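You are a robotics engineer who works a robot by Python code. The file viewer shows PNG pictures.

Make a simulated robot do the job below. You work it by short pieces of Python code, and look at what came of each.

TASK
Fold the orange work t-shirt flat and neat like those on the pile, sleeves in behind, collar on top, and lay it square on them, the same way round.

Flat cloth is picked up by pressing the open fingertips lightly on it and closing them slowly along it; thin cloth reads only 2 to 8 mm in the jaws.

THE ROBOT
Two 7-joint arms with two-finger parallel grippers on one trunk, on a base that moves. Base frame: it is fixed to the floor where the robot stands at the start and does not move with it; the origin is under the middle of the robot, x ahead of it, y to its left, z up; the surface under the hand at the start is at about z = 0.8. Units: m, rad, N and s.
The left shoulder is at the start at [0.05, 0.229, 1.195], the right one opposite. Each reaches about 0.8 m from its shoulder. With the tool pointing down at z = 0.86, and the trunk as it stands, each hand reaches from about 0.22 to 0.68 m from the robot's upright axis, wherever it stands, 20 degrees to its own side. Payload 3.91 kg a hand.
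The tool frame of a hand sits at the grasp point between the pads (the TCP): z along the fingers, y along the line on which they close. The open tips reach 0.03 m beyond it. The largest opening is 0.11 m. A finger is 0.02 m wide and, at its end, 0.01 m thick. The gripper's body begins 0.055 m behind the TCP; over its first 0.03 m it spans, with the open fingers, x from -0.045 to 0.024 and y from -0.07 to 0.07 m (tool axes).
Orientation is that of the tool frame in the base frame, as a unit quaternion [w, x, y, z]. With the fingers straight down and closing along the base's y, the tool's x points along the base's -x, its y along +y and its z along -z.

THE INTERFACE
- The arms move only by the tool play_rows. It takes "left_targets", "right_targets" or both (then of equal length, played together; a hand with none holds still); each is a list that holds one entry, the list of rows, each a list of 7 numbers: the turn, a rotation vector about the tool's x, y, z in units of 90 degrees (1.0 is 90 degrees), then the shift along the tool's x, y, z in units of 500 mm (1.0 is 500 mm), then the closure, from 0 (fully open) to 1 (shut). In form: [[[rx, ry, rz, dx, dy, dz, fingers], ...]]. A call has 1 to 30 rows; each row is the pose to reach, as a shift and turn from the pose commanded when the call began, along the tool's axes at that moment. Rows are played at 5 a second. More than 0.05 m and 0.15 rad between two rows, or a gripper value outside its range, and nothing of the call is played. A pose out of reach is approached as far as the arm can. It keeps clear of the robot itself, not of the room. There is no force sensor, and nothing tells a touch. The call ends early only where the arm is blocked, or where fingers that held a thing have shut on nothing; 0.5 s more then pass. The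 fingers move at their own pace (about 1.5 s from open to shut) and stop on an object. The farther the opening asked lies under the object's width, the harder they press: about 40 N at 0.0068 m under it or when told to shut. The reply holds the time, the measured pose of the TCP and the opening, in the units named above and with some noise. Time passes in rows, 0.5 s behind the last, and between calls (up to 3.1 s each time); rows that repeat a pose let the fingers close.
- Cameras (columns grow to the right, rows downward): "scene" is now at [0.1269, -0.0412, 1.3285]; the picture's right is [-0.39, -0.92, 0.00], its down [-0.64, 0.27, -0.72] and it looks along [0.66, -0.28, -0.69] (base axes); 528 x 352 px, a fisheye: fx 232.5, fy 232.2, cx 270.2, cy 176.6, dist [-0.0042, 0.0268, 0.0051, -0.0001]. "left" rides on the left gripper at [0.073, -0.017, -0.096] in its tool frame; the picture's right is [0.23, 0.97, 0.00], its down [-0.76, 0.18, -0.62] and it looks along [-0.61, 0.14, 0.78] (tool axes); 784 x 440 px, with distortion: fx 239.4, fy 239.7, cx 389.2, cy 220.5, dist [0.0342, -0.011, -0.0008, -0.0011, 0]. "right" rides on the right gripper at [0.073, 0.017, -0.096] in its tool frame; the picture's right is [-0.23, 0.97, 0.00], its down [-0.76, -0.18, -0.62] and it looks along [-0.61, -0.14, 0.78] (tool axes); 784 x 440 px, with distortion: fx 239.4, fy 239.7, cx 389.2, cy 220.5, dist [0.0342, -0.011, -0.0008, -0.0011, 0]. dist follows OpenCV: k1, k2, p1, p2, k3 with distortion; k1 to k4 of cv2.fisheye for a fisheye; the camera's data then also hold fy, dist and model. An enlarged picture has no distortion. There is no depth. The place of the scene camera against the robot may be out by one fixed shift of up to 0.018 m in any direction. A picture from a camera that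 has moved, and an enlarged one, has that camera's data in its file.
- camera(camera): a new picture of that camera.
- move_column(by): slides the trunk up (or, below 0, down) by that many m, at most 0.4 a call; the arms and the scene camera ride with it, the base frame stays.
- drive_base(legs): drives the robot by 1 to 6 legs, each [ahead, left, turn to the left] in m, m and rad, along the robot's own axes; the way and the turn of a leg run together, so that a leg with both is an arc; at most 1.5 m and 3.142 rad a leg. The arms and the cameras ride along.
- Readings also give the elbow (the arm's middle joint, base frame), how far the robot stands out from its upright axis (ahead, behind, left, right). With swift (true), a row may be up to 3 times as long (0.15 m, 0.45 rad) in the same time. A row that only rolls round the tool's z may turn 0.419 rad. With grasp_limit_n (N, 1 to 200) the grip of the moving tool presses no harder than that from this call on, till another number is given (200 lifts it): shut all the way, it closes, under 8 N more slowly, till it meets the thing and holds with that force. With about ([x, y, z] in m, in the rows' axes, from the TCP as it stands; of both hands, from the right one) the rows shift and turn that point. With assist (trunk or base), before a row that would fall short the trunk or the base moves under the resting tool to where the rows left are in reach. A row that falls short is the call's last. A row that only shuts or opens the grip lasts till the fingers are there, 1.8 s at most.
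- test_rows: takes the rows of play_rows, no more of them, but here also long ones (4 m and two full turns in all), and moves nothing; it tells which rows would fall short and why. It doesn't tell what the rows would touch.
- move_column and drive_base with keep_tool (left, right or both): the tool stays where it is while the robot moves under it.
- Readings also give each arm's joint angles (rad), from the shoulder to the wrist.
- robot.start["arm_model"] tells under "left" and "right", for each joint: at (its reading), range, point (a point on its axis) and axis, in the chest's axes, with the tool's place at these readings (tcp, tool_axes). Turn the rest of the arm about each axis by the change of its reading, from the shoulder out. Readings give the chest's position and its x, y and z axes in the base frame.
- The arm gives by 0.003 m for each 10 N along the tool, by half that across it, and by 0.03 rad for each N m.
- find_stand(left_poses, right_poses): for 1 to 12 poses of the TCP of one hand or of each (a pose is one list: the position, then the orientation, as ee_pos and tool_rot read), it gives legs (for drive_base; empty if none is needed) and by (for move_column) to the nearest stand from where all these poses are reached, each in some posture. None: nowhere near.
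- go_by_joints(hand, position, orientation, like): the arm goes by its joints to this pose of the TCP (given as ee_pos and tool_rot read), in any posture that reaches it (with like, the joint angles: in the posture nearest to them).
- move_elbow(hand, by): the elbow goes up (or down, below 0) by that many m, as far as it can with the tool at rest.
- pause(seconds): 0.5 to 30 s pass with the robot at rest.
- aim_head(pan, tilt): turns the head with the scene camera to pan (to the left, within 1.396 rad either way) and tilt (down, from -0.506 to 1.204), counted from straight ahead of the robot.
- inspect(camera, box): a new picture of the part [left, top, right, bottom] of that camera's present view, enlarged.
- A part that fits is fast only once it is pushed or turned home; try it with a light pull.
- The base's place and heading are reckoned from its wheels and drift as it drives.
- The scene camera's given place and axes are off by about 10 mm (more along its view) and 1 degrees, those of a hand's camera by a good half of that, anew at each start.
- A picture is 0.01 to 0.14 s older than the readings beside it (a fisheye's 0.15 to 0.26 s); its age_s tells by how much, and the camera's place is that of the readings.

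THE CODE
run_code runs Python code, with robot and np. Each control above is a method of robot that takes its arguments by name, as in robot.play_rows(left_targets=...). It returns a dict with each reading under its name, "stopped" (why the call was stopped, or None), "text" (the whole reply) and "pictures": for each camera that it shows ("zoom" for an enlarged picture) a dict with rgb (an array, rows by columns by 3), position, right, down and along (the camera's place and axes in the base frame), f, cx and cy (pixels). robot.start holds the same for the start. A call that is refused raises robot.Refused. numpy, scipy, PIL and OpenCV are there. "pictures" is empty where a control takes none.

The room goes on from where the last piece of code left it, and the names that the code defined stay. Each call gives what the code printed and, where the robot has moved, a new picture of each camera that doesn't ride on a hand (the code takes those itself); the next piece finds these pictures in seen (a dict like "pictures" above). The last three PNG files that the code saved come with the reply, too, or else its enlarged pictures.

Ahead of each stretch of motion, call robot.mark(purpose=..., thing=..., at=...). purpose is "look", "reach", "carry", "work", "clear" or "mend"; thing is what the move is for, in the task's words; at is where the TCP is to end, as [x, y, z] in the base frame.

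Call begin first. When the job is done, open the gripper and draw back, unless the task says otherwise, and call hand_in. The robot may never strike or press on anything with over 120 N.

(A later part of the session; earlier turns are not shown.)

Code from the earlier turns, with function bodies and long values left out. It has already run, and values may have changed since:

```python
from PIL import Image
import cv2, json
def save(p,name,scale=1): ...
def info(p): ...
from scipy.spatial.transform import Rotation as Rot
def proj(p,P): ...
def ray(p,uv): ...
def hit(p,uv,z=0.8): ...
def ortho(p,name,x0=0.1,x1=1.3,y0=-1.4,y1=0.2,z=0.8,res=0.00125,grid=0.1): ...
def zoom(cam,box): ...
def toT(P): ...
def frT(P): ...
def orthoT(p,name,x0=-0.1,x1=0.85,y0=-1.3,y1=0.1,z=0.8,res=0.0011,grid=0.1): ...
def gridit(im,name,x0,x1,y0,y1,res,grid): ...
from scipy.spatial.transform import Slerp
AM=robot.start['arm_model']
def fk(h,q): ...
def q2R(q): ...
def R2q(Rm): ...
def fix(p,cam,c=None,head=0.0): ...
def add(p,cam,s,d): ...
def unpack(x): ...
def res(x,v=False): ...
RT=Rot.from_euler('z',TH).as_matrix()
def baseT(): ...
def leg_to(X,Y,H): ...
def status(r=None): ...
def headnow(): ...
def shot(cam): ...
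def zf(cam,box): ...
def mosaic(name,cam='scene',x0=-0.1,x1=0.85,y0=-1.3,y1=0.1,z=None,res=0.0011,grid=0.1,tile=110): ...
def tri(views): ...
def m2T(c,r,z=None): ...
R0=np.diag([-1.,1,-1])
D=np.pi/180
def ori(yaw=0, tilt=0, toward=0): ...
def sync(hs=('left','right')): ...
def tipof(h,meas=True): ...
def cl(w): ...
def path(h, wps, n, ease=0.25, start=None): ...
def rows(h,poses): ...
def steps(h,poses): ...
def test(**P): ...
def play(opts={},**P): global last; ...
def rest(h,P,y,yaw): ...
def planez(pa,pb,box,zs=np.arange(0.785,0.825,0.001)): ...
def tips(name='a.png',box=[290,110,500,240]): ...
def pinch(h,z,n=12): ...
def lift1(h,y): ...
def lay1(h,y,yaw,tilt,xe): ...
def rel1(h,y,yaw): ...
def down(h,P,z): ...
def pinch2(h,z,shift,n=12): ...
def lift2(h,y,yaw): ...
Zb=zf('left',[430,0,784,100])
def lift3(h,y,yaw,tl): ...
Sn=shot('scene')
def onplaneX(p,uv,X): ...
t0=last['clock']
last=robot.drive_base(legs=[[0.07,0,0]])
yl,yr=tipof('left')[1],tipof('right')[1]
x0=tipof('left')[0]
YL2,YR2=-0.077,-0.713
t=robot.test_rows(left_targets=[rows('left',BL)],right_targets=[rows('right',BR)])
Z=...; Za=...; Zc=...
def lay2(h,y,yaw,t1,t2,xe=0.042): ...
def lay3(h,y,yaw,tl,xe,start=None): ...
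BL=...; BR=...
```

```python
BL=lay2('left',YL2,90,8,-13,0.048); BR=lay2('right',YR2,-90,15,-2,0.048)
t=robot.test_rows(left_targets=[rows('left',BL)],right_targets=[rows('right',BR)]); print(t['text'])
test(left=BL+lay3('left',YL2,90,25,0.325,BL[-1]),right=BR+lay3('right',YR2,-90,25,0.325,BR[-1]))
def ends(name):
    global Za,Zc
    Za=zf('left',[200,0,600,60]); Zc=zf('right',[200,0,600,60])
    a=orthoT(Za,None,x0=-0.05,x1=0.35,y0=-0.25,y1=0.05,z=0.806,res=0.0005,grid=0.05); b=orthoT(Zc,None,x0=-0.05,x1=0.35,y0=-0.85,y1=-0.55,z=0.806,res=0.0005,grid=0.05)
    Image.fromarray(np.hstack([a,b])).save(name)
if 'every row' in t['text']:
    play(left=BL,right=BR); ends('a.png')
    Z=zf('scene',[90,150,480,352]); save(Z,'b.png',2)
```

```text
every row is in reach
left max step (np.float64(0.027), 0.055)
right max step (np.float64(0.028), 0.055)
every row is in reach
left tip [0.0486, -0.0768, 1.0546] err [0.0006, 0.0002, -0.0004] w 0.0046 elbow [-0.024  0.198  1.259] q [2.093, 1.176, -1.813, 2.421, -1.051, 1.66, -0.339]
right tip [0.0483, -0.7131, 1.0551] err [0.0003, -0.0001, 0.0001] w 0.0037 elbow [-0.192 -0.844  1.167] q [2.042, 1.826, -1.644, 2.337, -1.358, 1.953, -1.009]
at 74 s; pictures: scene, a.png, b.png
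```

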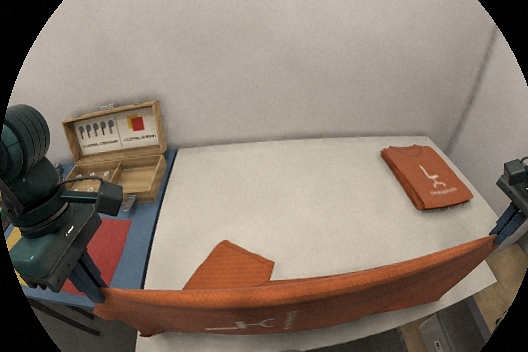

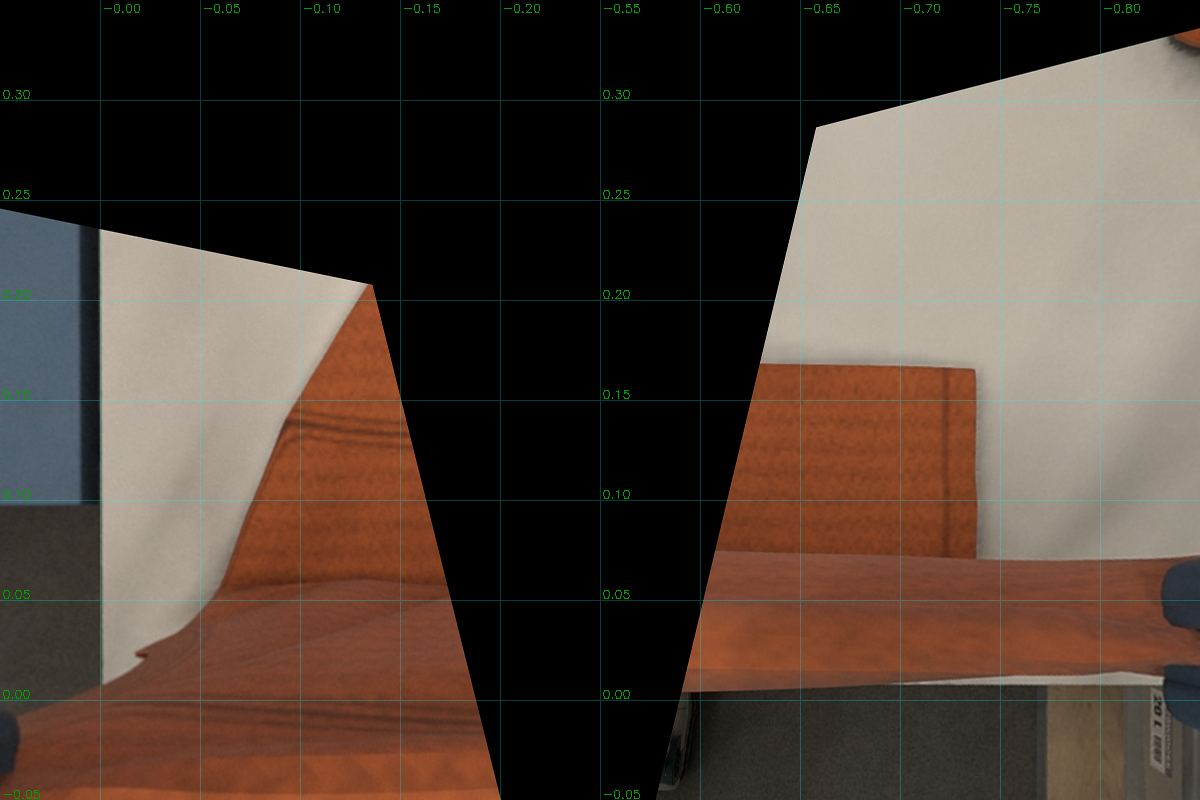

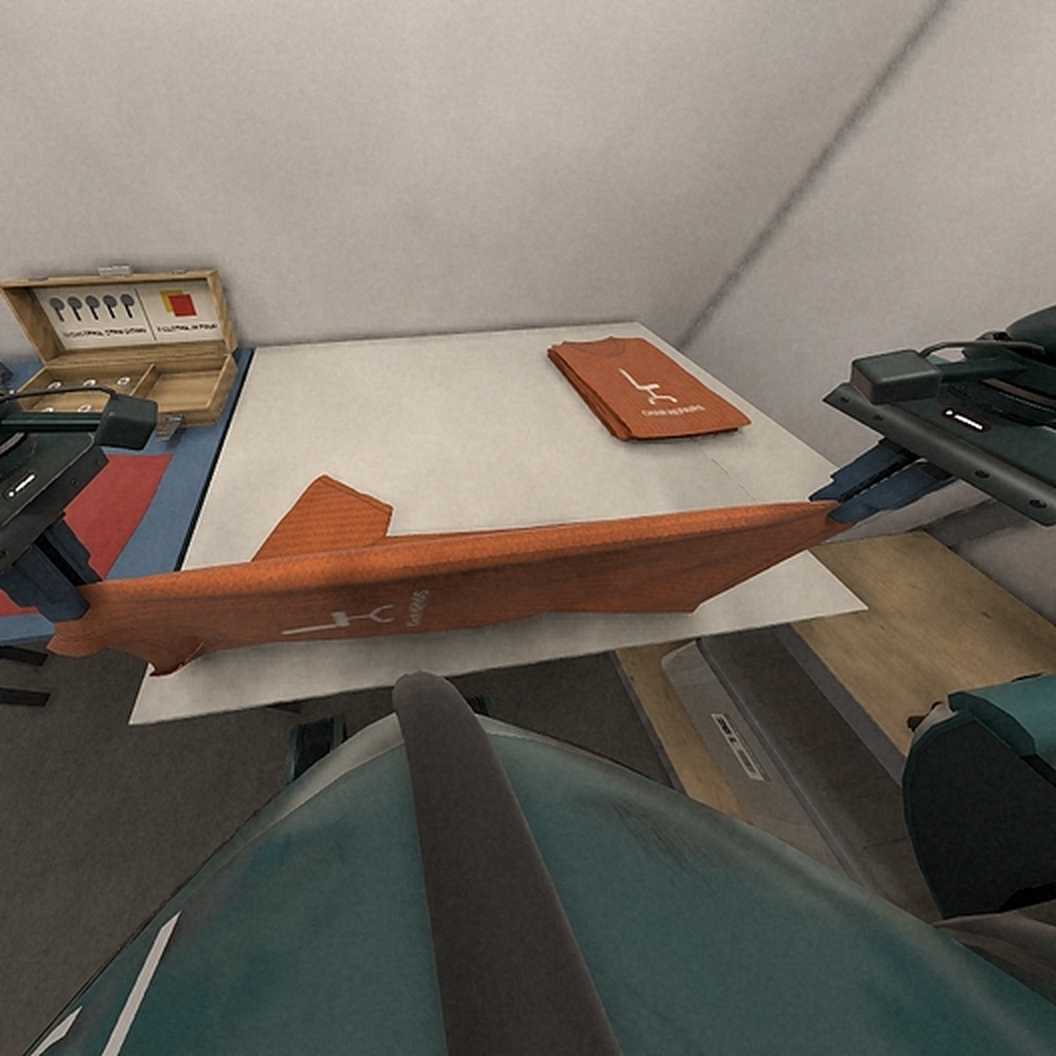

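```python
mosaic('c.png',x0=-0.05,x1=0.45,y0=-0.9,y1=0.1,res=0.0009)
def lay3(h,y,yaw,tl,dx): return path(h,[(0.12,[0.078+dx,y,1.047],None,None),(0.3,[0.124+dx,y,1.005],ori(yaw,13 if h=='left' else 7,180),None),(0.68,[0.225+dx,y,0.90],ori(yaw,tl,180),None),(1,[0.303+dx,y,0.828],ori(yaw,tl,180),None)],20)
BL=lay3('left',YL2,90,28,0.009); BR=lay3('right',YR2,-90,28,0.0)
t=robot.test_rows(left_targets=[rows('left',BL)],right_targets=[rows('right',BR)]); print(t['text'])
if 'every row' in t['text']:
    robot.mark(purpose='work',thing='orange t-shirt: fold the far side and sleeve in behind',at=frT([0.325,YL2,0.85]).tolist())
    play(left=BL,right=BR); tips(box=[150,0,640,280])
    mosaic('b.png',x0=-0.05,x1=0.5,y0=-0.9,y1=0.1,res=0.0009,z=0.81)
```

```text
every row is in reach
left tip [0.3122, -0.0774, 0.8278] err [0.0002, -0.0004, -0.0002] w 0.0044 elbow [0.149 0.003 1.135] q [1.396, 0.332, -1.941, 0.714, -1.182, 1.63, -1.234]
right tip [0.3034, -0.7127, 0.8278] err [0.0004, 0.0003, -0.0002] w 0.0035 elbow [ 0.127 -0.679  1.128] q [1.353, 0.531, -1.913, 0.506, -1.286, 1.679, -1.613]
at 80 s; pictures: scene, c.png, a.png, b.png
```

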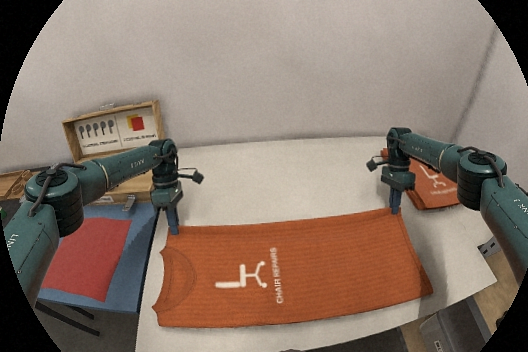

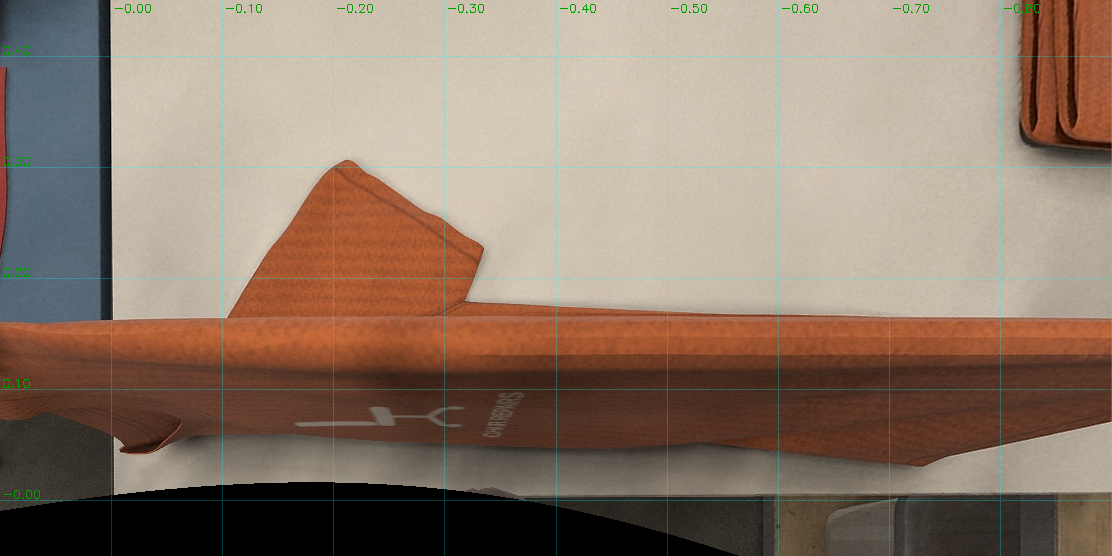

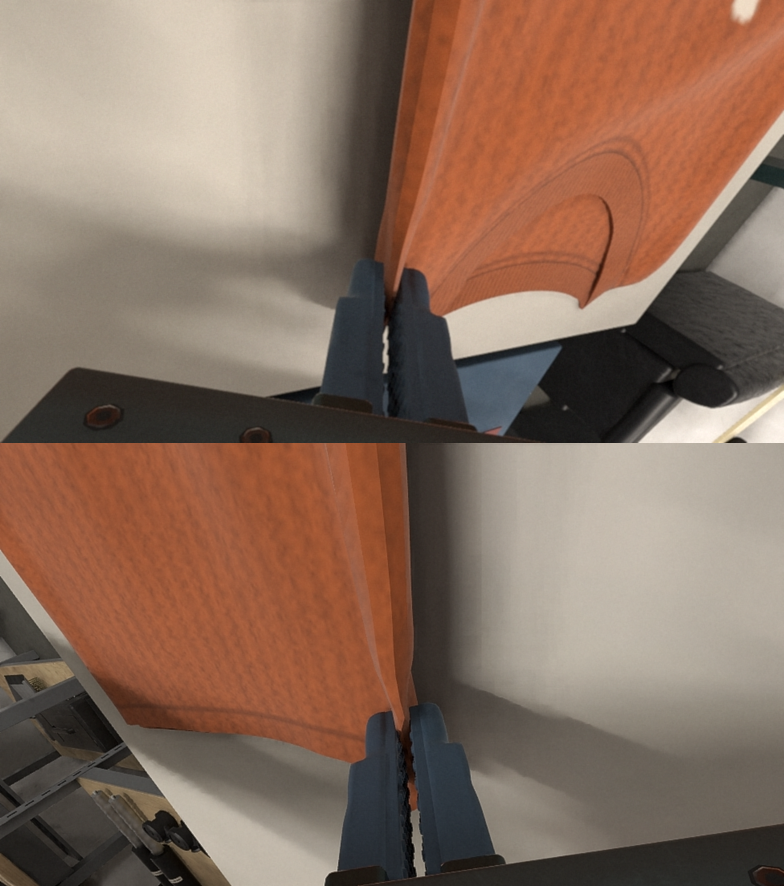

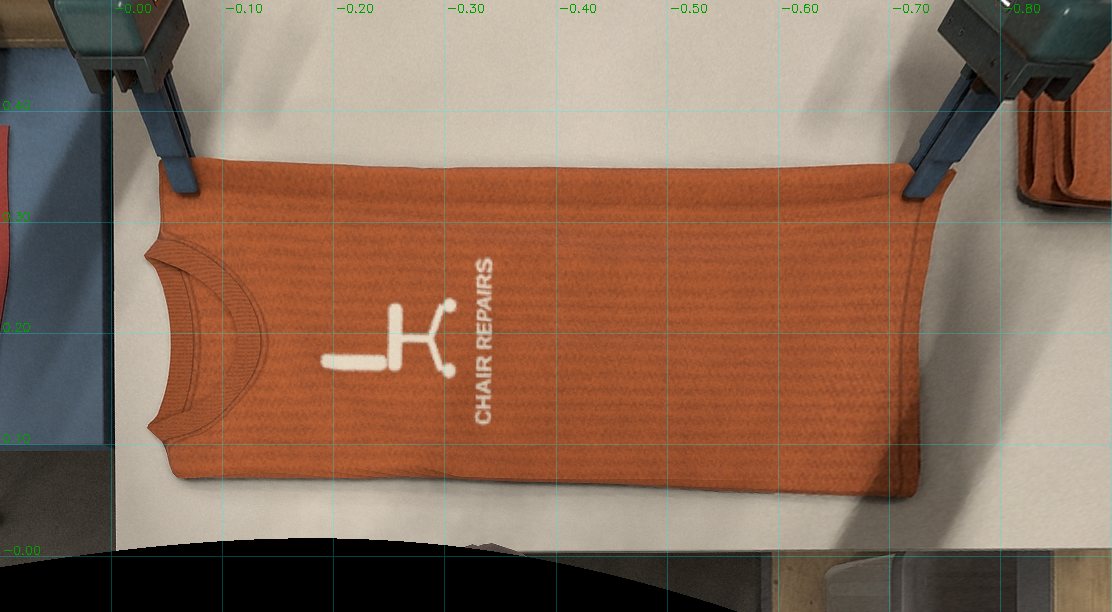

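```python
BL=path('left',[(1,[0.337,YL2,0.821],None,None)],5); BR=path('right',[(1,[0.316,YR2,0.821],ori(-90,25,180),None)],5)
t=robot.test_rows(left_targets=[rows('left',BL)],right_targets=[rows('right',BR)]); print(t['text'])
if 'every row' in t['text']:
    play(left=BL,right=BR); tips(box=[150,0,640,280])
    mosaic('b.png',x0=-0.05,x1=0.5,y0=-0.9,y1=0.1,res=0.0009,z=0.81)
```

```text
every row is in reach
left tip [0.3369, -0.0772, 0.821] err [-0.0001, -0.0002, 0.0] w 0.0044 elbow [ 0.153 -0.084  1.102] q [1.29, 0.045, -1.934, 0.094, -1.204, 1.745, -1.529]
right tip [0.3164, -0.7132, 0.8208] err [0.0004, -0.0002, -0.0002] w 0.0035 elbow [ 0.131 -0.669  1.122] q [1.333, 0.496, -1.901, 0.426, -1.286, 1.641, -1.655]
at 84 s; pictures: scene, a.png, b.png
```

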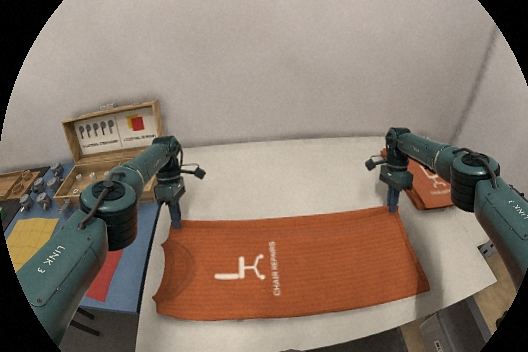

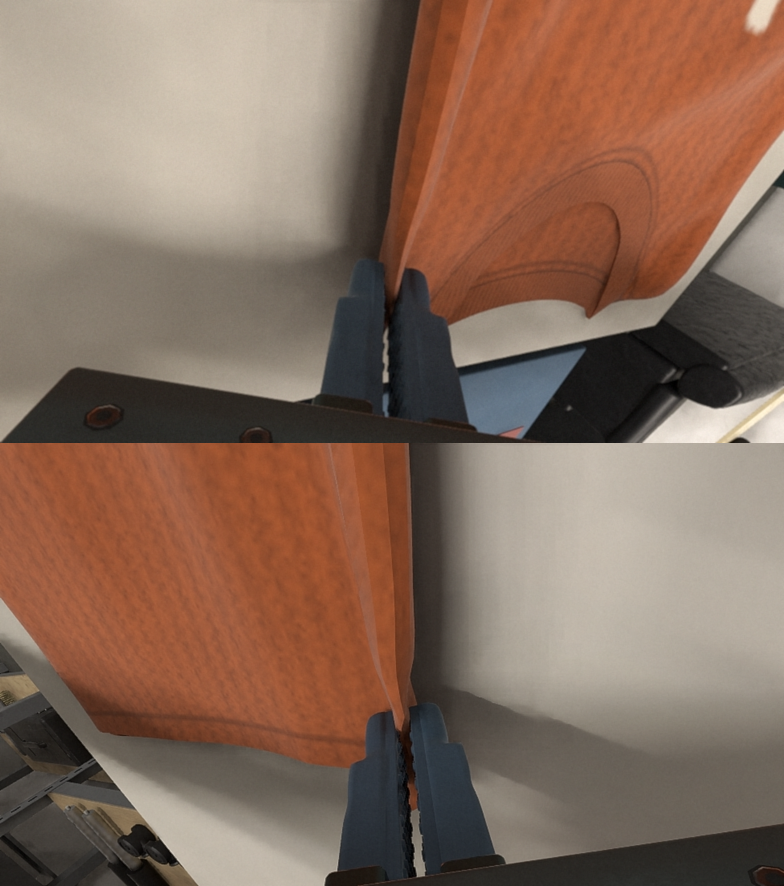

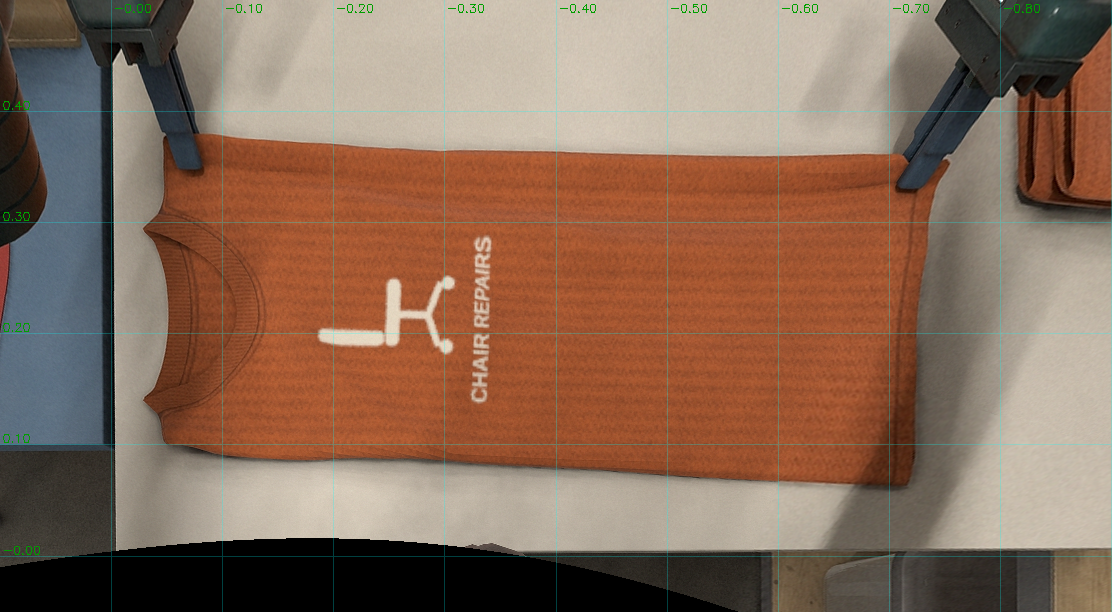

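```python
def rel2(h,x,y,yaw,tl,end,yaw2):
    a=path(h,[(0.4,[x,y,0.817],ori(yaw,tl-1,180),None),(1,[x,y,0.818],None,cl(0.032))],4,ease=0)
    b=path(h,[(0.4,[x+0.018,y,0.853],ori(yaw,tl-14,180),cl(0.04)),(1,end,ori(yaw2),cl(0.055))],10,start=a[-1])
    return a+b
CL_=rel2('left',0.337,YL2,90,28,[0.30,-0.10,0.93],115); CR_=rel2('right',0.316,YR2,-90,25,[0.32,-0.68,0.93],-115)
print(steps('left',CL_),steps('right',CR_))
t=robot.test_rows(left_targets=[rows('left',CL_)],right_targets=[rows('right',CR_)]); print(t['text'])
if 'every row' in t['text']:
    robot.mark(purpose='clear',thing='orange t-shirt, far fold',at=frT([0.30,-0.10,0.96]).tolist())
    play(left=CL_,right=CR_)
    mosaic('b.png',x0=-0.05,x1=0.5,y0=-0.9,y1=0.1,res=0.0009,z=0.81)
    save(zf('scene',[135,215,265,335]),'a.png',2)
    save(zf('scene',[320,190,450,320]),'c.png',2)
```

```text
(np.float64(0.025), 0.106) (np.float64(0.02), 0.101)
every row is in reach
left tip [0.3011, -0.0994, 0.9303] err [0.0011, 0.0006, 0.0003] w 0.0546 elbow [0.101 0.104 1.243] q [1.799, 0.693, -2.039, 1.628, -1.407, 1.25, -0.269]
right tip [0.3201, -0.6798, 0.9295] err [0.0001, 0.0002, -0.0005] w 0.0554 elbow [ 0.046 -0.786  1.214] q [1.707, 0.983, -1.918, 1.44, -1.461, 1.349, -0.7]
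at 91 s; pictures: scene, b.png, a.png, c.png
```

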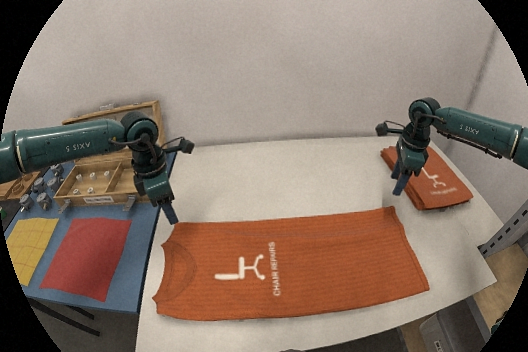

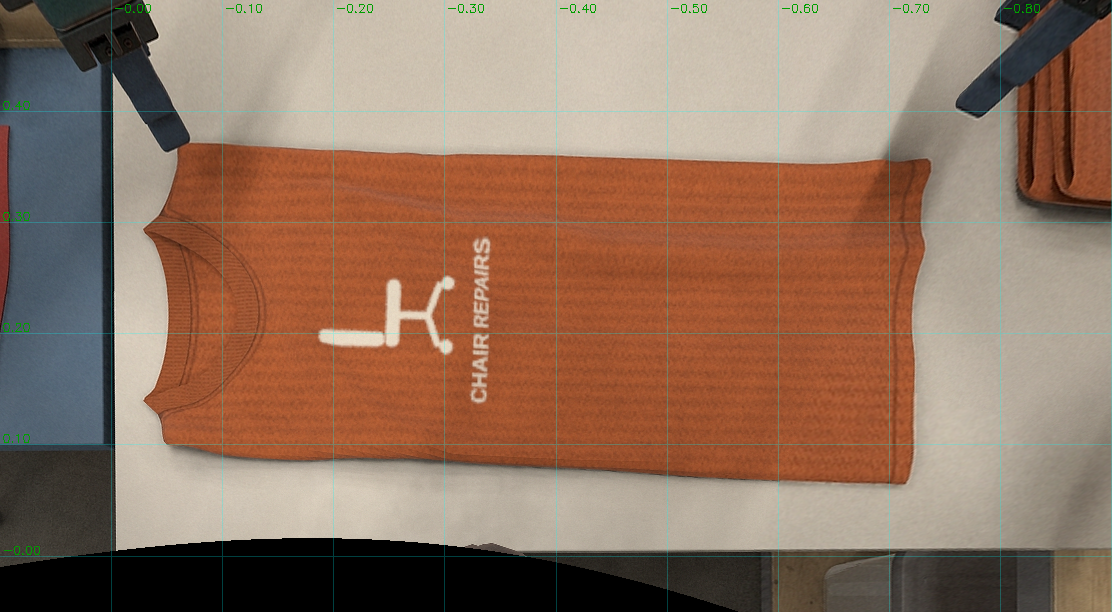

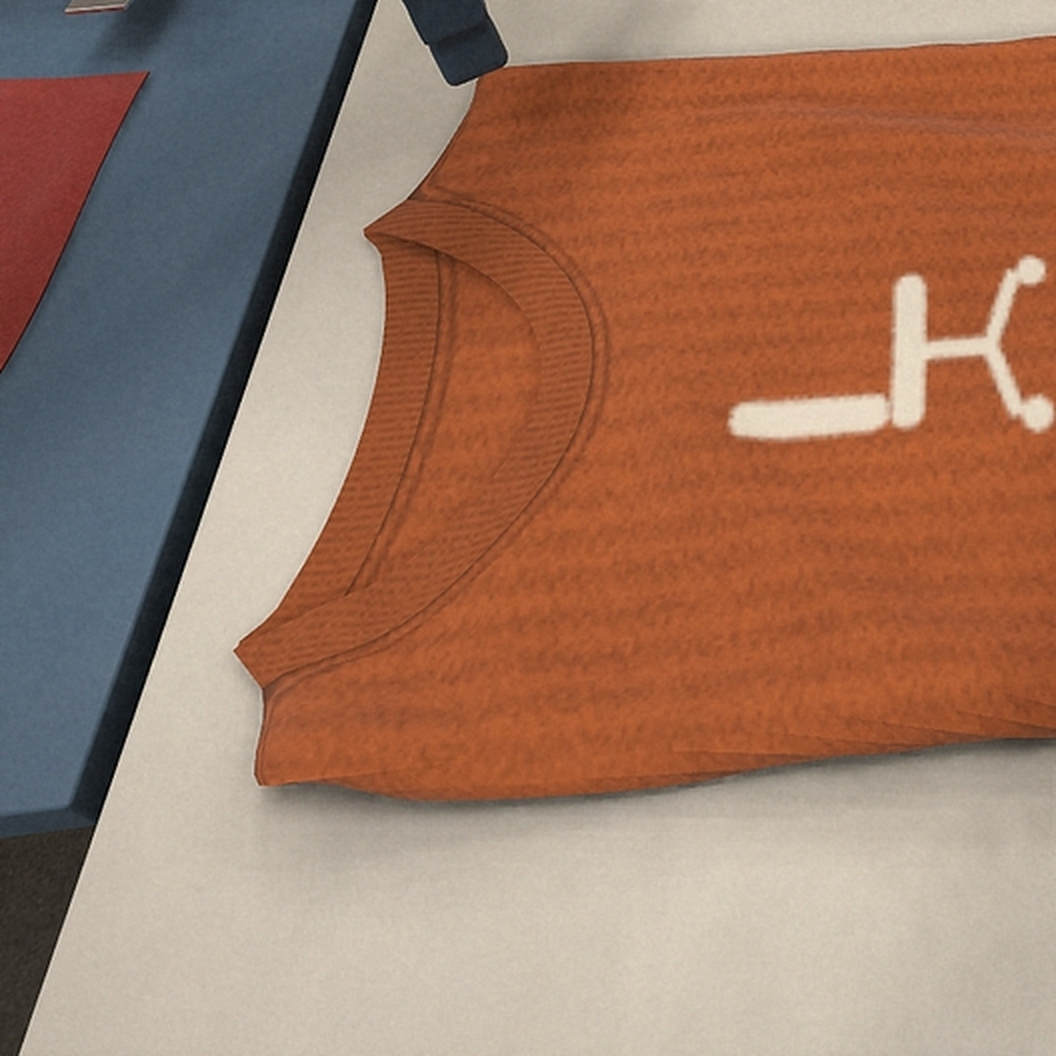

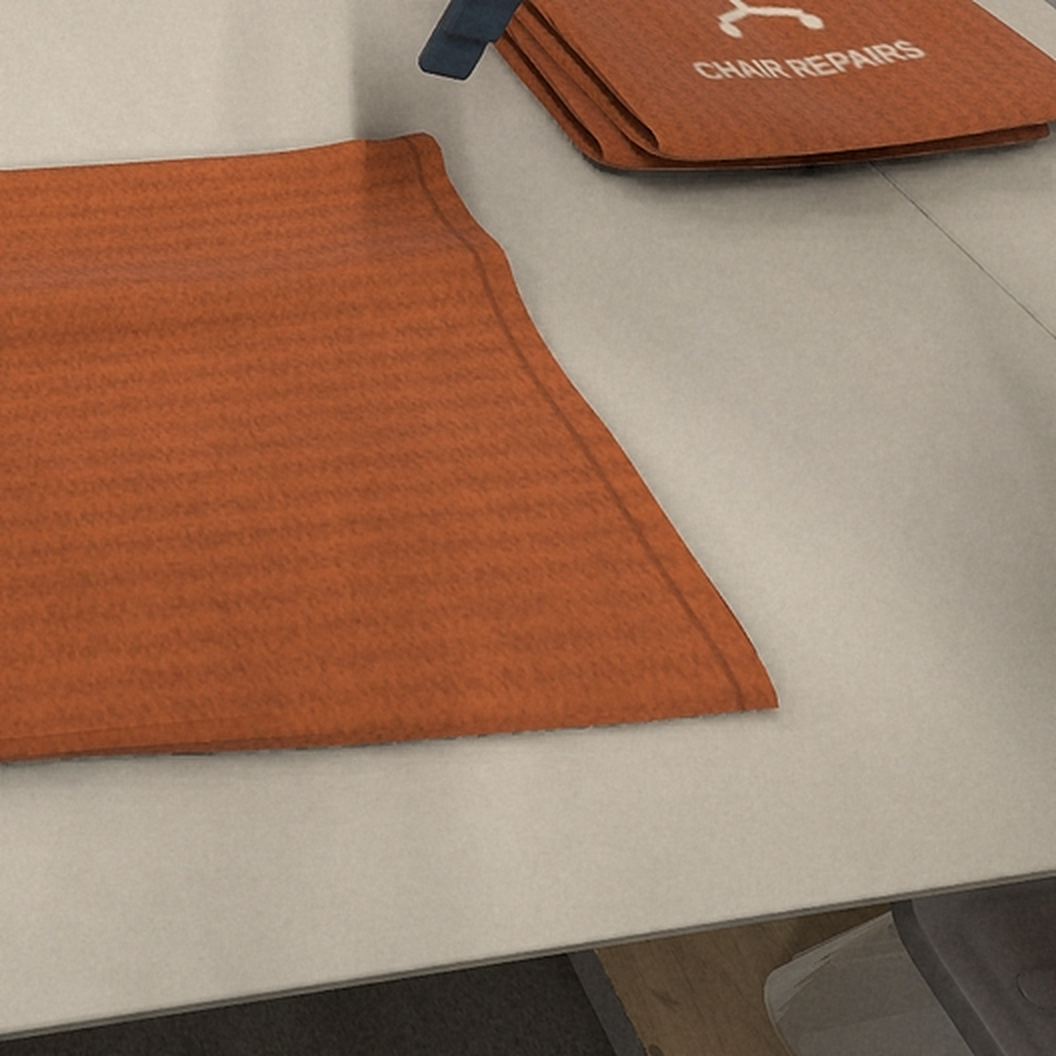

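```python
Rh=shot('right'); Lh=shot('left'); save(Rh,'a.png',1.5); save(Lh,'c.png',1.5)
Zs=zf('scene',[370,195,440,300]); Zr=zf('right',[150,60,560,300])
def edge(p,z,X,y0=-0.69,y1=-0.78):
    ys=np.arange(y0,y1,-0.0003); uv=proj(p,frT(np.stack([np.full_like(ys,X),ys,np.full_like(ys,z)],-1))).astype(np.float32)
    c=cv2.remap(p['rgb'],uv[:,:1],uv[:,1:],cv2.INTER_LINEAR)[:,0].astype(float); s=(c[:,0]-c[:,2])/(c[:,0]+5)
    i=np.argmax(s<0.42); return ys[i]
for X in np.arange(0.08,0.35,0.02): print(round(X,2),round(edge(Zs,0.81,X),4),round(edge(Zr,0.81,X),4))
print(toT(Zs['position']),toT(Zr['position']))
```

```text
0.08 -0.72 -0.7356
0.1 -0.7221 -0.7362
0.12 -0.7218 -0.7362
0.14 -0.7221 -0.7299
0.16 -0.7227 -0.7194
0.18 -0.7224 -0.7164
0.2 -0.7206 -0.7104
0.22 -0.7206 -0.6996
0.24 -0.7227 -0.7038
0.26 -0.7275 -0.7431
0.28 -0.732 -0.7416
0.3 -0.7284 -0.7416
0.32 -0.7293 -0.7437
0.34 -0.7353 -0.7038
[-0.037 -0.298  1.332] [ 0.362 -0.622  1.063]
at 91 s; pictures: a.png, c.png
```

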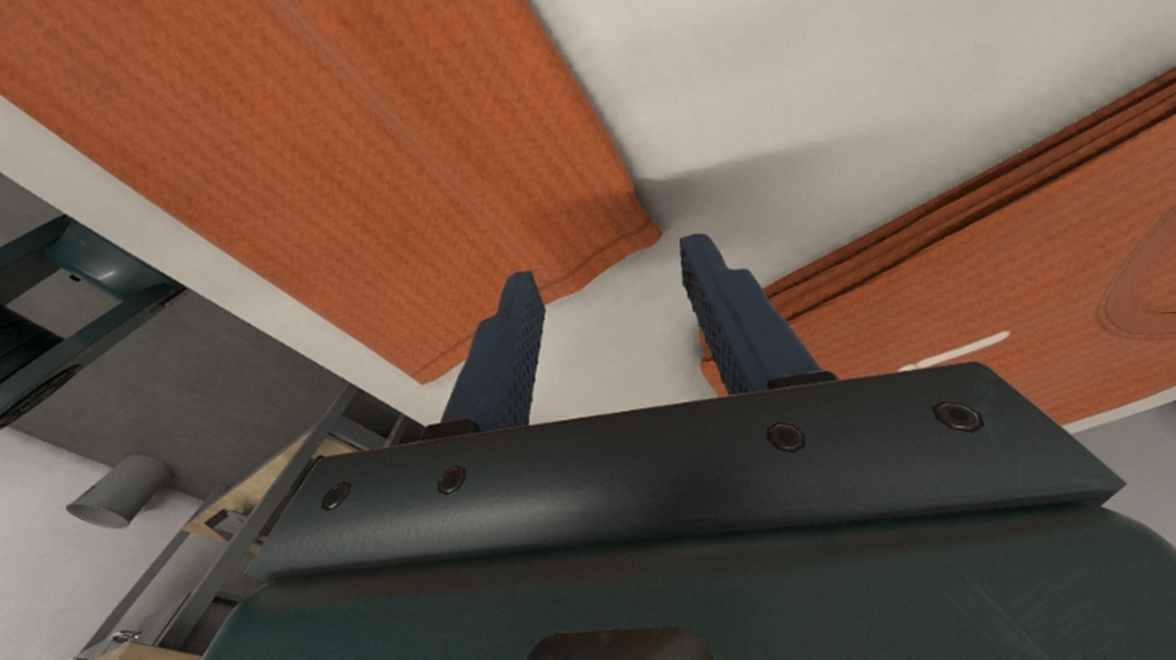

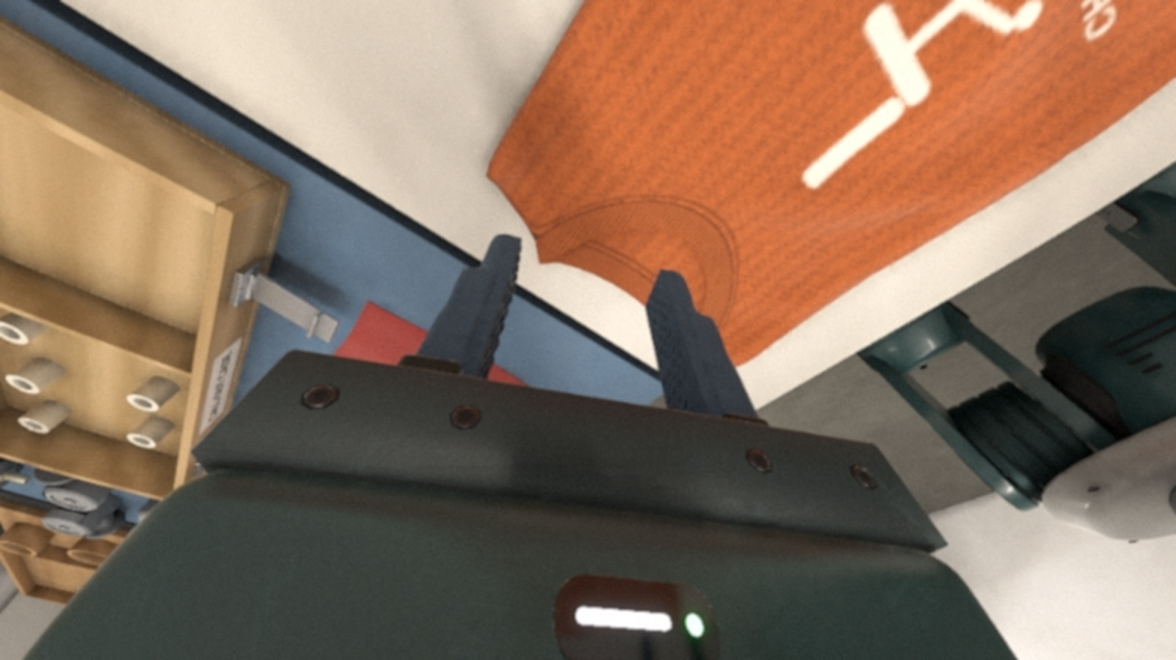

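```python
Zl=zf('left',[520,60,784,420]); save(Zl,'a.png',1.6)
Zr=zf('right',[0,0,260,330]); save(Zr,'b.png',1.6)
print(toT(Zl['position']))
for uv in [(784,0),(784,110),(784,220),(784,330),(784,440)]:
    d=ray(Lh,uv)[0]@RT; o=toT(Lh['position']); print(uv,d,'at X=-0.12:',o+d*(-0.12-o[0])/d[0])
```

```text
[ 0.346 -0.157  1.063]
(784, 0) [-0.579 -0.515 -0.632] at X=-0.12: [-0.12  -0.571  0.554]
(784, 110) [-0.737 -0.401 -0.544] at X=-0.12: [-0.12  -0.411  0.719]
(784, 220) [-0.872 -0.266 -0.411] at X=-0.12: [-0.12  -0.299  0.843]
(784, 330) [-0.96  -0.121 -0.253] at X=-0.12: [-0.12  -0.215  0.94 ]
(784, 440) [-0.996  0.009 -0.086] at X=-0.12: [-0.12  -0.152  1.022]
at 91 s; pictures: a.png, b.png
```

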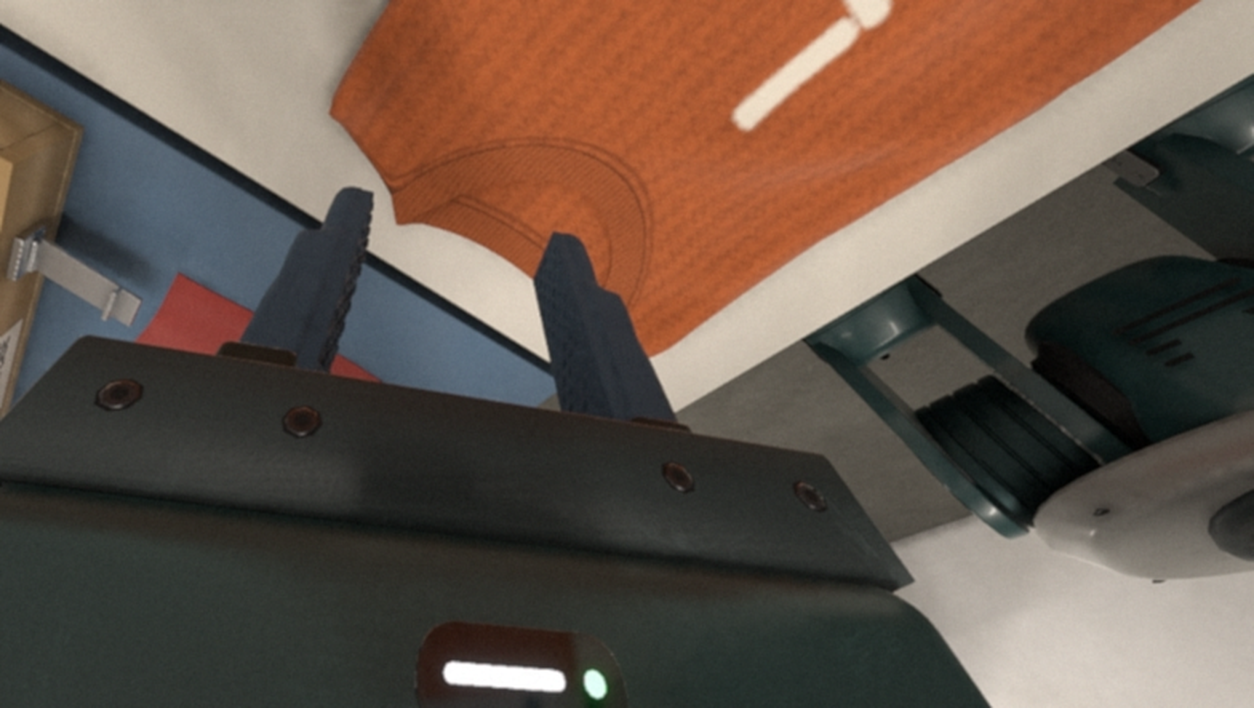

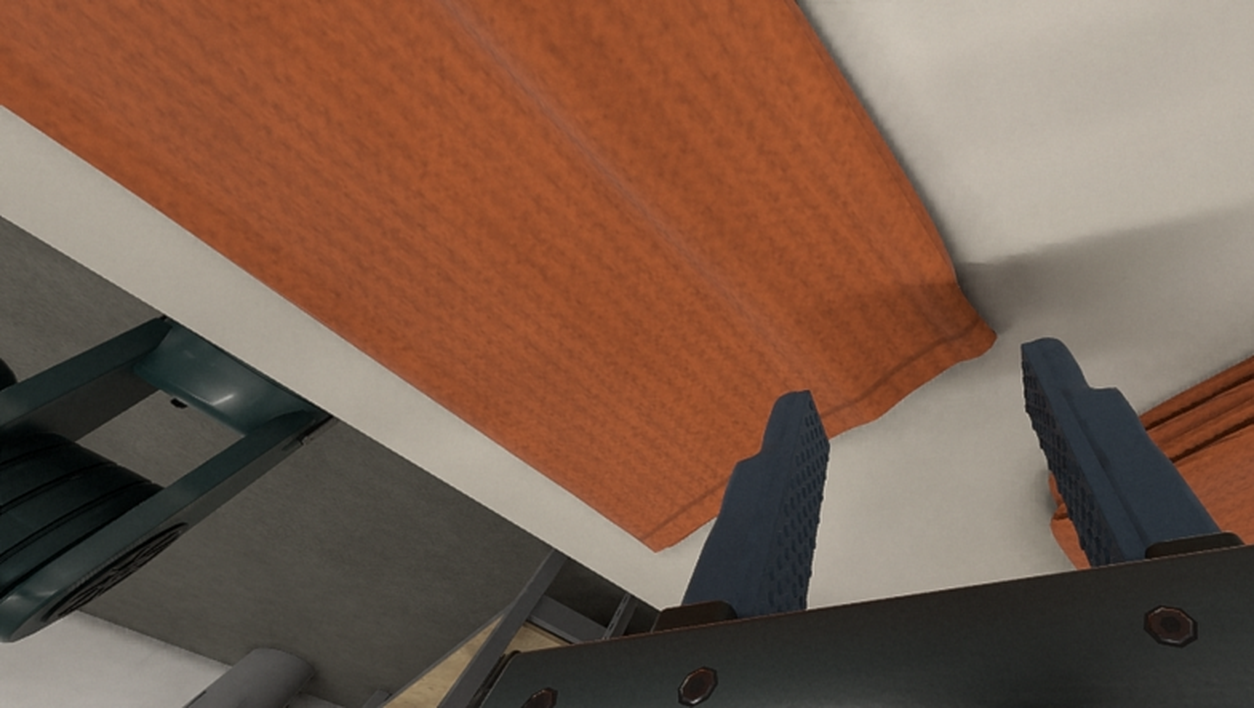

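```python
Zb2=dict(Zb); Zb2['position']=np.array(Zb['position'])+RT@[0.069,0,0]
for nm,a,b in (('screw',(838,264),(1101,512)),('screw2',(1126,365),(1158,579)),('shin screw',(473,275),(885,356)),('knee',(805,455),(1020,533)),('hipring',(1070,120),(1209,527)),('bellylow',(706,100),(1037,362))):
    X,e=tri([(Zb2,np.array(a)/1.6),(Zl,np.array(b)/1.6)]); print(nm,X-[-0.19,-0.313,0],e)
for nm,uv in (('belly top',(1170,256)),('belly left',(1027,325)),('belly r',(1253,265))):
    d=ray(Zl,np.array(uv)/1.6)[0]@RT; o=toT(Zl['position'])
    print(nm,[np.round(o+d*(y-o[1])/d[1]-[-0.19,-0.313,0],3).tolist() for y in (-0.30,-0.35,-0.39)])
```

```text
screw [0.009 0.125 0.902] [1.4, 0.7]
screw2 [-0.136  0.125  0.908] [1.4, 0.6]
shin screw [-0.027  0.148  0.711] [0.9, 0.4]
knee [-0.099  0.174  0.866] [6.1, 2.8]
hipring [0.003 0.089 0.923] [16.7, 7.2]
bellylow [-0.027  0.074  0.779] [1.5, 0.7]
belly top [[0.116, 0.013, 0.827], [-0.03, -0.037, 0.745], [-0.147, -0.077, 0.679]]
belly left [[-0.264, 0.013, 0.613], [-0.544, -0.037, 0.457], [-0.768, -0.077, 0.331]]
belly r [[0.148, 0.013, 0.867], [0.013, -0.037, 0.798], [-0.096, -0.077, 0.744]]
at 91 s; pictures: none, as the robot has not moved
```

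```python
def Rz(a): return Rot.from_euler('z',a*D).as_matrix()
def Rpile(lam,tau,rot=0):  # orientation at the pile; rot turns the whole about the vertical
    return Rz(rot)@ori(0,tau,0)@np.linalg.inv(R0)@ori(90,lam,-90)
def shoulder(h,B): return np.array([B[0],B[1],B[3]])+Rz(B[2])@[0.05,0.229 if h=='left' else -0.229,0]
def segdist2(a,b,p):
    a,b,p=a[:2],b[:2],np.array(p); t=np.clip((p-a)@(b-a)/((b-a)@(b-a)+1e-12),0,1); return np.linalg.norm(a+t*(b-a)-p)
def shelfclear(pts):
    out=9
    for a,b in zip(pts[:-1],pts[1:]):
        for t in np.linspace(0,1,15):
            p=a+t*(b-a); out=min(out,np.hypot(max(p[0]-0.135,0),max(p[1]+0.98,0)))
    return out
def elbowpos(S_,W_,sw,h):
    d=np.linalg.norm(W_-S_); l1,l2=0.3106,0.3007
    if d>l1+l2: return (S_+W_)/2
    a=(l1*l1-l2*l2+d*d)/(2*d); r=np.sqrt(max(l1*l1-a*a,0)); u=(W_-S_)/d
    out=np.cross(u,[0,0,1]); out/=np.linalg.norm(out); up=np.cross(out,u)
    if h=='left': out=-out
    return S_+a*u+r*(np.cos(sw*D)*out+np.sin(sw*D)*up)
def evalB(B,lamL,lamR,poses,yL=-0.855,yR=-1.047,v=False):
    out=[]
    for X,z,tau in poses:
        row=[]
        for h,y,lam in (('left',yL,lamL),('right',yR,lamR)):
            tip=np.array([X,y,z]); W_=tip-0.22*Rpile(lam,tau)[:,2]; S_=shoulder(h,B); row.append(np.linalg.norm(W_-S_))
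        row+=[shelfclear([S_,elbowpos(S_,W_,sw,'right'),W_,tip]) for sw in (0,-60,-90,-110)]
        out.append(row)
    return np.array(out)
poses=[(0.625,1.175,75),(0.53,1.07,65),(0.43,0.965,50),(0.335,0.865,35)]
for lamL,lamR in ((40,30),(35,35),(30,20)):
  for B in ([-0.115,-0.56,-20,1.283],[-0.115,-0.53,-15,1.283],[-0.10,-0.52,-10,1.283],[-0.115,-0.56,-15,1.24]):
    print(lamL,lamR,B); print(evalB(B,lamL,lamR,poses))
```

```text
40 30 [-0.115, -0.56, -20, 1.283]
[[0.576 0.608 0.083 0.099 0.115 0.126]
 [0.528 0.541 0.    0.051 0.103 0.135]
 [0.502 0.494 0.    0.046 0.088 0.113]
 [0.504 0.477 0.    0.047 0.073 0.087]]
40 30 [-0.115, -0.53, -15, 1.283]
[[0.615 0.596 0.063 0.097 0.13  0.152]
 [0.567 0.53  0.    0.062 0.116 0.148]
 [0.541 0.486 0.    0.055 0.098 0.122]
 [0.541 0.471 0.    0.054 0.079 0.091]]
40 30 [-0.1, -0.52, -10, 1.283]
[[0.63  0.565 0.024 0.083 0.14  0.177]
 [0.582 0.502 0.    0.061 0.124 0.161]
 [0.556 0.46  0.    0.059 0.104 0.128]
 [0.556 0.449 0.    0.058 0.083 0.094]]
40 30 [-0.115, -0.56, -15, 1.24]
[[0.593 0.585 0.028 0.072 0.117 0.146]
 [0.537 0.512 0.    0.04  0.104 0.143]
 [0.504 0.46  0.    0.036 0.09  0.118]
 [0.497 0.438 0.    0.045 0.074 0.089]]
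35 35 [-0.115, -0.56, -20, 1.283]
[[0.577 0.614 0.125 0.125 0.125 0.125]
 [0.529 0.546 0.    0.062 0.114 0.146]
 [0.505 0.499 0.    0.055 0.101 0.126]
 [0.507 0.482 0.    0.06  0.088 0.101]]
35 35 [-0.115, -0.53, -15, 1.283]
[[0.616 0.601 0.084 0.112 0.14  0.158]
 [0.57  0.535 0.    0.072 0.127 0.16 ]
 [0.544 0.49  0.    0.067 0.111 0.135]
 [0.544 0.475 0.    0.068 0.093 0.105]]
35 35 [-0.1, -0.52, -10, 1.283]
[[0.631 0.57  0.039 0.094 0.15  0.185]
 [0.585 0.505 0.    0.071 0.135 0.172]
 [0.56  0.464 0.    0.07  0.117 0.142]
 [0.56  0.452 0.    0.071 0.097 0.108]]
35 35 [-0.115, -0.56, -15, 1.24]
[[0.594 0.591 0.048 0.087 0.126 0.151]
 [0.539 0.517 0.    0.049 0.115 0.154]
 [0.507 0.465 0.    0.043 0.102 0.131]
 [0.501 0.442 0.    0.053 0.088 0.103]]
30 20 [-0.115, -0.56, -20, 1.283]
[[0.579 0.602 0.045 0.07  0.095 0.112]
 [0.534 0.536 0.    0.029 0.08  0.112]
 [0.51  0.491 0.    0.022 0.062 0.086]
 [0.512 0.475 0.    0.02  0.044 0.058]]
30 20 [-0.115, -0.53, -15, 1.283]
[[0.619 0.592 0.038 0.075 0.11  0.133]
 [0.574 0.528 0.    0.04  0.092 0.124]
 [0.55  0.485 0.    0.031 0.071 0.095]
 [0.55  0.471 0.    0.026 0.049 0.063]]
30 20 [-0.1, -0.52, -10, 1.283]
[[0.635 0.562 0.005 0.064 0.12  0.157]
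 [0.59  0.501 0.    0.041 0.101 0.137]
 [0.566 0.461 0.    0.035 0.078 0.102]
 [0.566 0.451 0.    0.031 0.054 0.067]]
30 20 [-0.115, -0.56, -15, 1.24]
[[0.597 0.579 0.003 0.05  0.097 0.128]
 [0.544 0.508 0.    0.021 0.081 0.12 ]
 [0.513 0.458 0.    0.016 0.063 0.091]
 [0.507 0.437 0.    0.017 0.045 0.061]]
at 91 s; pictures: none, as the robot has not moved
```

```python
def fkj(h,q):
    m=AM[h]; Rr=np.eye(3); t=np.zeros(3); pts=[]; axs=[]
    for i in range(7):
        ax=np.array(m['axis'][i]); ax=ax/np.linalg.norm(ax); p=np.array(m['point'][i])
        pts.append(Rr@p+t); axs.append(Rr@ax)
        Ri=cv2.Rodrigues(ax*(q[i]-m['at'][i]))[0]; t=Rr@(p-Ri@p)+t; Rr=Rr@Ri
    P=Rr@np.array(m['tcp'])+t; pts=np.array(pts); axs=np.array(axs)
    return P,Rr@np.array(m['tool_axes']).T,pts,np.vstack([np.cross(axs,P-pts).T,axs.T])
def swivel(h,pts):
    S_,E_,W_=pts[1],pts[3],pts[5]; u=(W_-S_)/np.linalg.norm(W_-S_); out=np.cross(u,[0,0,1]); out/=np.linalg.norm(out); up=np.cross(out,u)
    if h=='left': out=-out
    return np.arctan2((E_-S_)@up,(E_-S_)@out)/D
def ikstep(h,q,p,Rm,B,sw=None,it=30):
    pc=Rz(B[2]).T@(p-np.array([B[0],B[1],B[3]])); Rc=Rz(B[2]).T@Rm; q=np.array(q,float); lo,hi=np.array(AM[h]['range']).T
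    for _ in range(it):
        P,Rq,pts,J=fkj(h,q); e=np.r_[pc-P,0.3*cv2.Rodrigues(Rc@Rq.T)[0].ravel()]; J=J*np.r_[1,1,1,.3,.3,.3][:,None]
        if sw is not None:
            s0=swivel(h,pts); g=np.array([(swivel(h,fkj(h,q+1e-4*np.eye(7)[i])[2])-s0)/1e-4 for i in range(4)]+[0,0,0])*D
            J=np.vstack([J,0.03*g]); e=np.r_[e,0.03*(sw-s0)*D]
        if np.linalg.norm(e)<2e-4: break
        dq=J.T@np.linalg.solve(J@J.T+1e-4*np.eye(len(e)),e); dq*=min(1,0.15/np.abs(dq).max()); q=np.clip(q+dq,lo,hi)
    P,Rq,pts,J=fkj(h,q)
    return q,np.linalg.norm(pc-P)+0.2*np.linalg.norm(cv2.Rodrigues(Rc@Rq.T)[0]),pts@Rz(B[2]).T+[B[0],B[1],B[3]],swivel(h,pts)
Bn=[-0.19,-0.313,0,1.195]
q=[1.333,0.496,-1.901,0.426,-1.286,1.641,-1.655]
for p,Rm,g in CR_: q,e,pts,sw=ikstep('right',q,p,Rm,Bn)
print(q,e,sw,last['right_joint angles'],swivel('right',fkj('right',last['right_joint angles'])[2]))
q=[1.29,0.045,-1.934,0.094,-1.204,1.745,-1.529]
for p,Rm,g in CL_: q,e,pts,sw=ikstep('left',q,p,Rm,Bn)
print(q,e,sw,last['left_joint angles'],swivel('left',fkj('left',last['left_joint angles'])[2]))
for qq in ([2.759,1.541,-2.356,2.016,-1.367,1.916,-2.641],[1.639,0.937,-2.168,1.353,-1.395,1.052,-1.21],[1.916,0.731,-2.026,0.922,-1.236,1.555,-1.438],[1.48,1.686,-2.201,2.208,-2.524,0.665,-0.585],[1.553,1.637,-1.881,2.185,-1.894,1.122,-0.942],[1.351,0.592,-1.721,0.602,-1.447,1.267,-1.562],[1.826,1.473,-1.618,1.993,-1.391,1.868,-1.018],[2.306,0.967,-1.583,1.265,-1.447,1.932,-1.248],[2.042,1.826,-1.644,2.337,-1.358,1.953,-1.009],[1.353,0.531,-1.913,0.506,-1.286,1.679,-1.613]):
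    print(round(swivel('right',fkj('right',qq)[2])),end=' ')
def replay(h,qa,qb,B=Bn):
    Pa,Ra=fk(h,qa)[:2]; Pb,Rb=fk(h,qb)[:2]; q=qa; sl=Slerp([0,1],Rot.from_matrix([Ra,Rb]))
    for s in np.linspace(0,1,20): q,e,pts,sw=ikstep(h,q,Pa+(Pb-Pa)*s,sl(s).as_matrix(),[0,0,0,0])
    print('\n',q,round(sw),qb,round(swivel(h,fkj(h,qb)[2])))
replay('right',[2.759,1.541,-2.356,2.016,-1.367,1.916,-2.641],[1.639,0.937,-2.168,1.353,-1.395,1.052,-1.21])
replay('right',[1.916,0.731,-2.026,0.922,-1.236,1.555,-1.438],[1.48,1.686,-2.201,2.208,-2.524,0.665,-0.585])
replay('right',[1.553,1.637,-1.881,2.185,-1.894,1.122,-0.942],[1.351,0.592,-1.721,0.602,-1.447,1.267,-1.562])
replay('right',[2.042,1.826,-1.644,2.337,-1.358,1.953,-1.009],[1.353,0.531,-1.913,0.506,-1.286,1.679,-1.613])
```

```text
[ 1.693  0.984 -1.895  1.454 -1.476  1.358 -0.686] 0.00012470043483827362 12.229567563078133 [1.707, 0.983, -1.918, 1.44, -1.461, 1.349, -0.7] 13.027779975899474
[ 1.111 -0.401 -0.03   0.185  0.196  1.959 -2.867] 0.847780493780781 -99.29335382408837 [1.799, 0.693, -2.039, 1.628, -1.407, 1.25, -0.269] 20.0572661933731
-12 27 18 23 9 12 -6 -16 -16 23 
 [ 1.808  0.836 -2.487  1.353 -1.183  0.907 -1.261] 40 [1.639, 0.937, -2.168, 1.353, -1.395, 1.052, -1.21] 27

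 [ 1.744  1.718 -2.437  2.208 -2.498  0.694 -0.648] 20 [1.48, 1.686, -2.201, 2.208, -2.524, 0.665, -0.585] 23

 [ 1.373  0.59  -1.795  0.604 -1.385  1.248 -1.564] 16 [1.351, 0.592, -1.721, 0.602, -1.447, 1.267, -1.562] 12

 [ 1.364  0.528 -1.959  0.507 -1.246  1.669 -1.616] 25 [1.353, 0.531, -1.913, 0.506, -1.286, 1.679, -1.613] 23
at 91 s; pictures: none, as the robot has not moved
```

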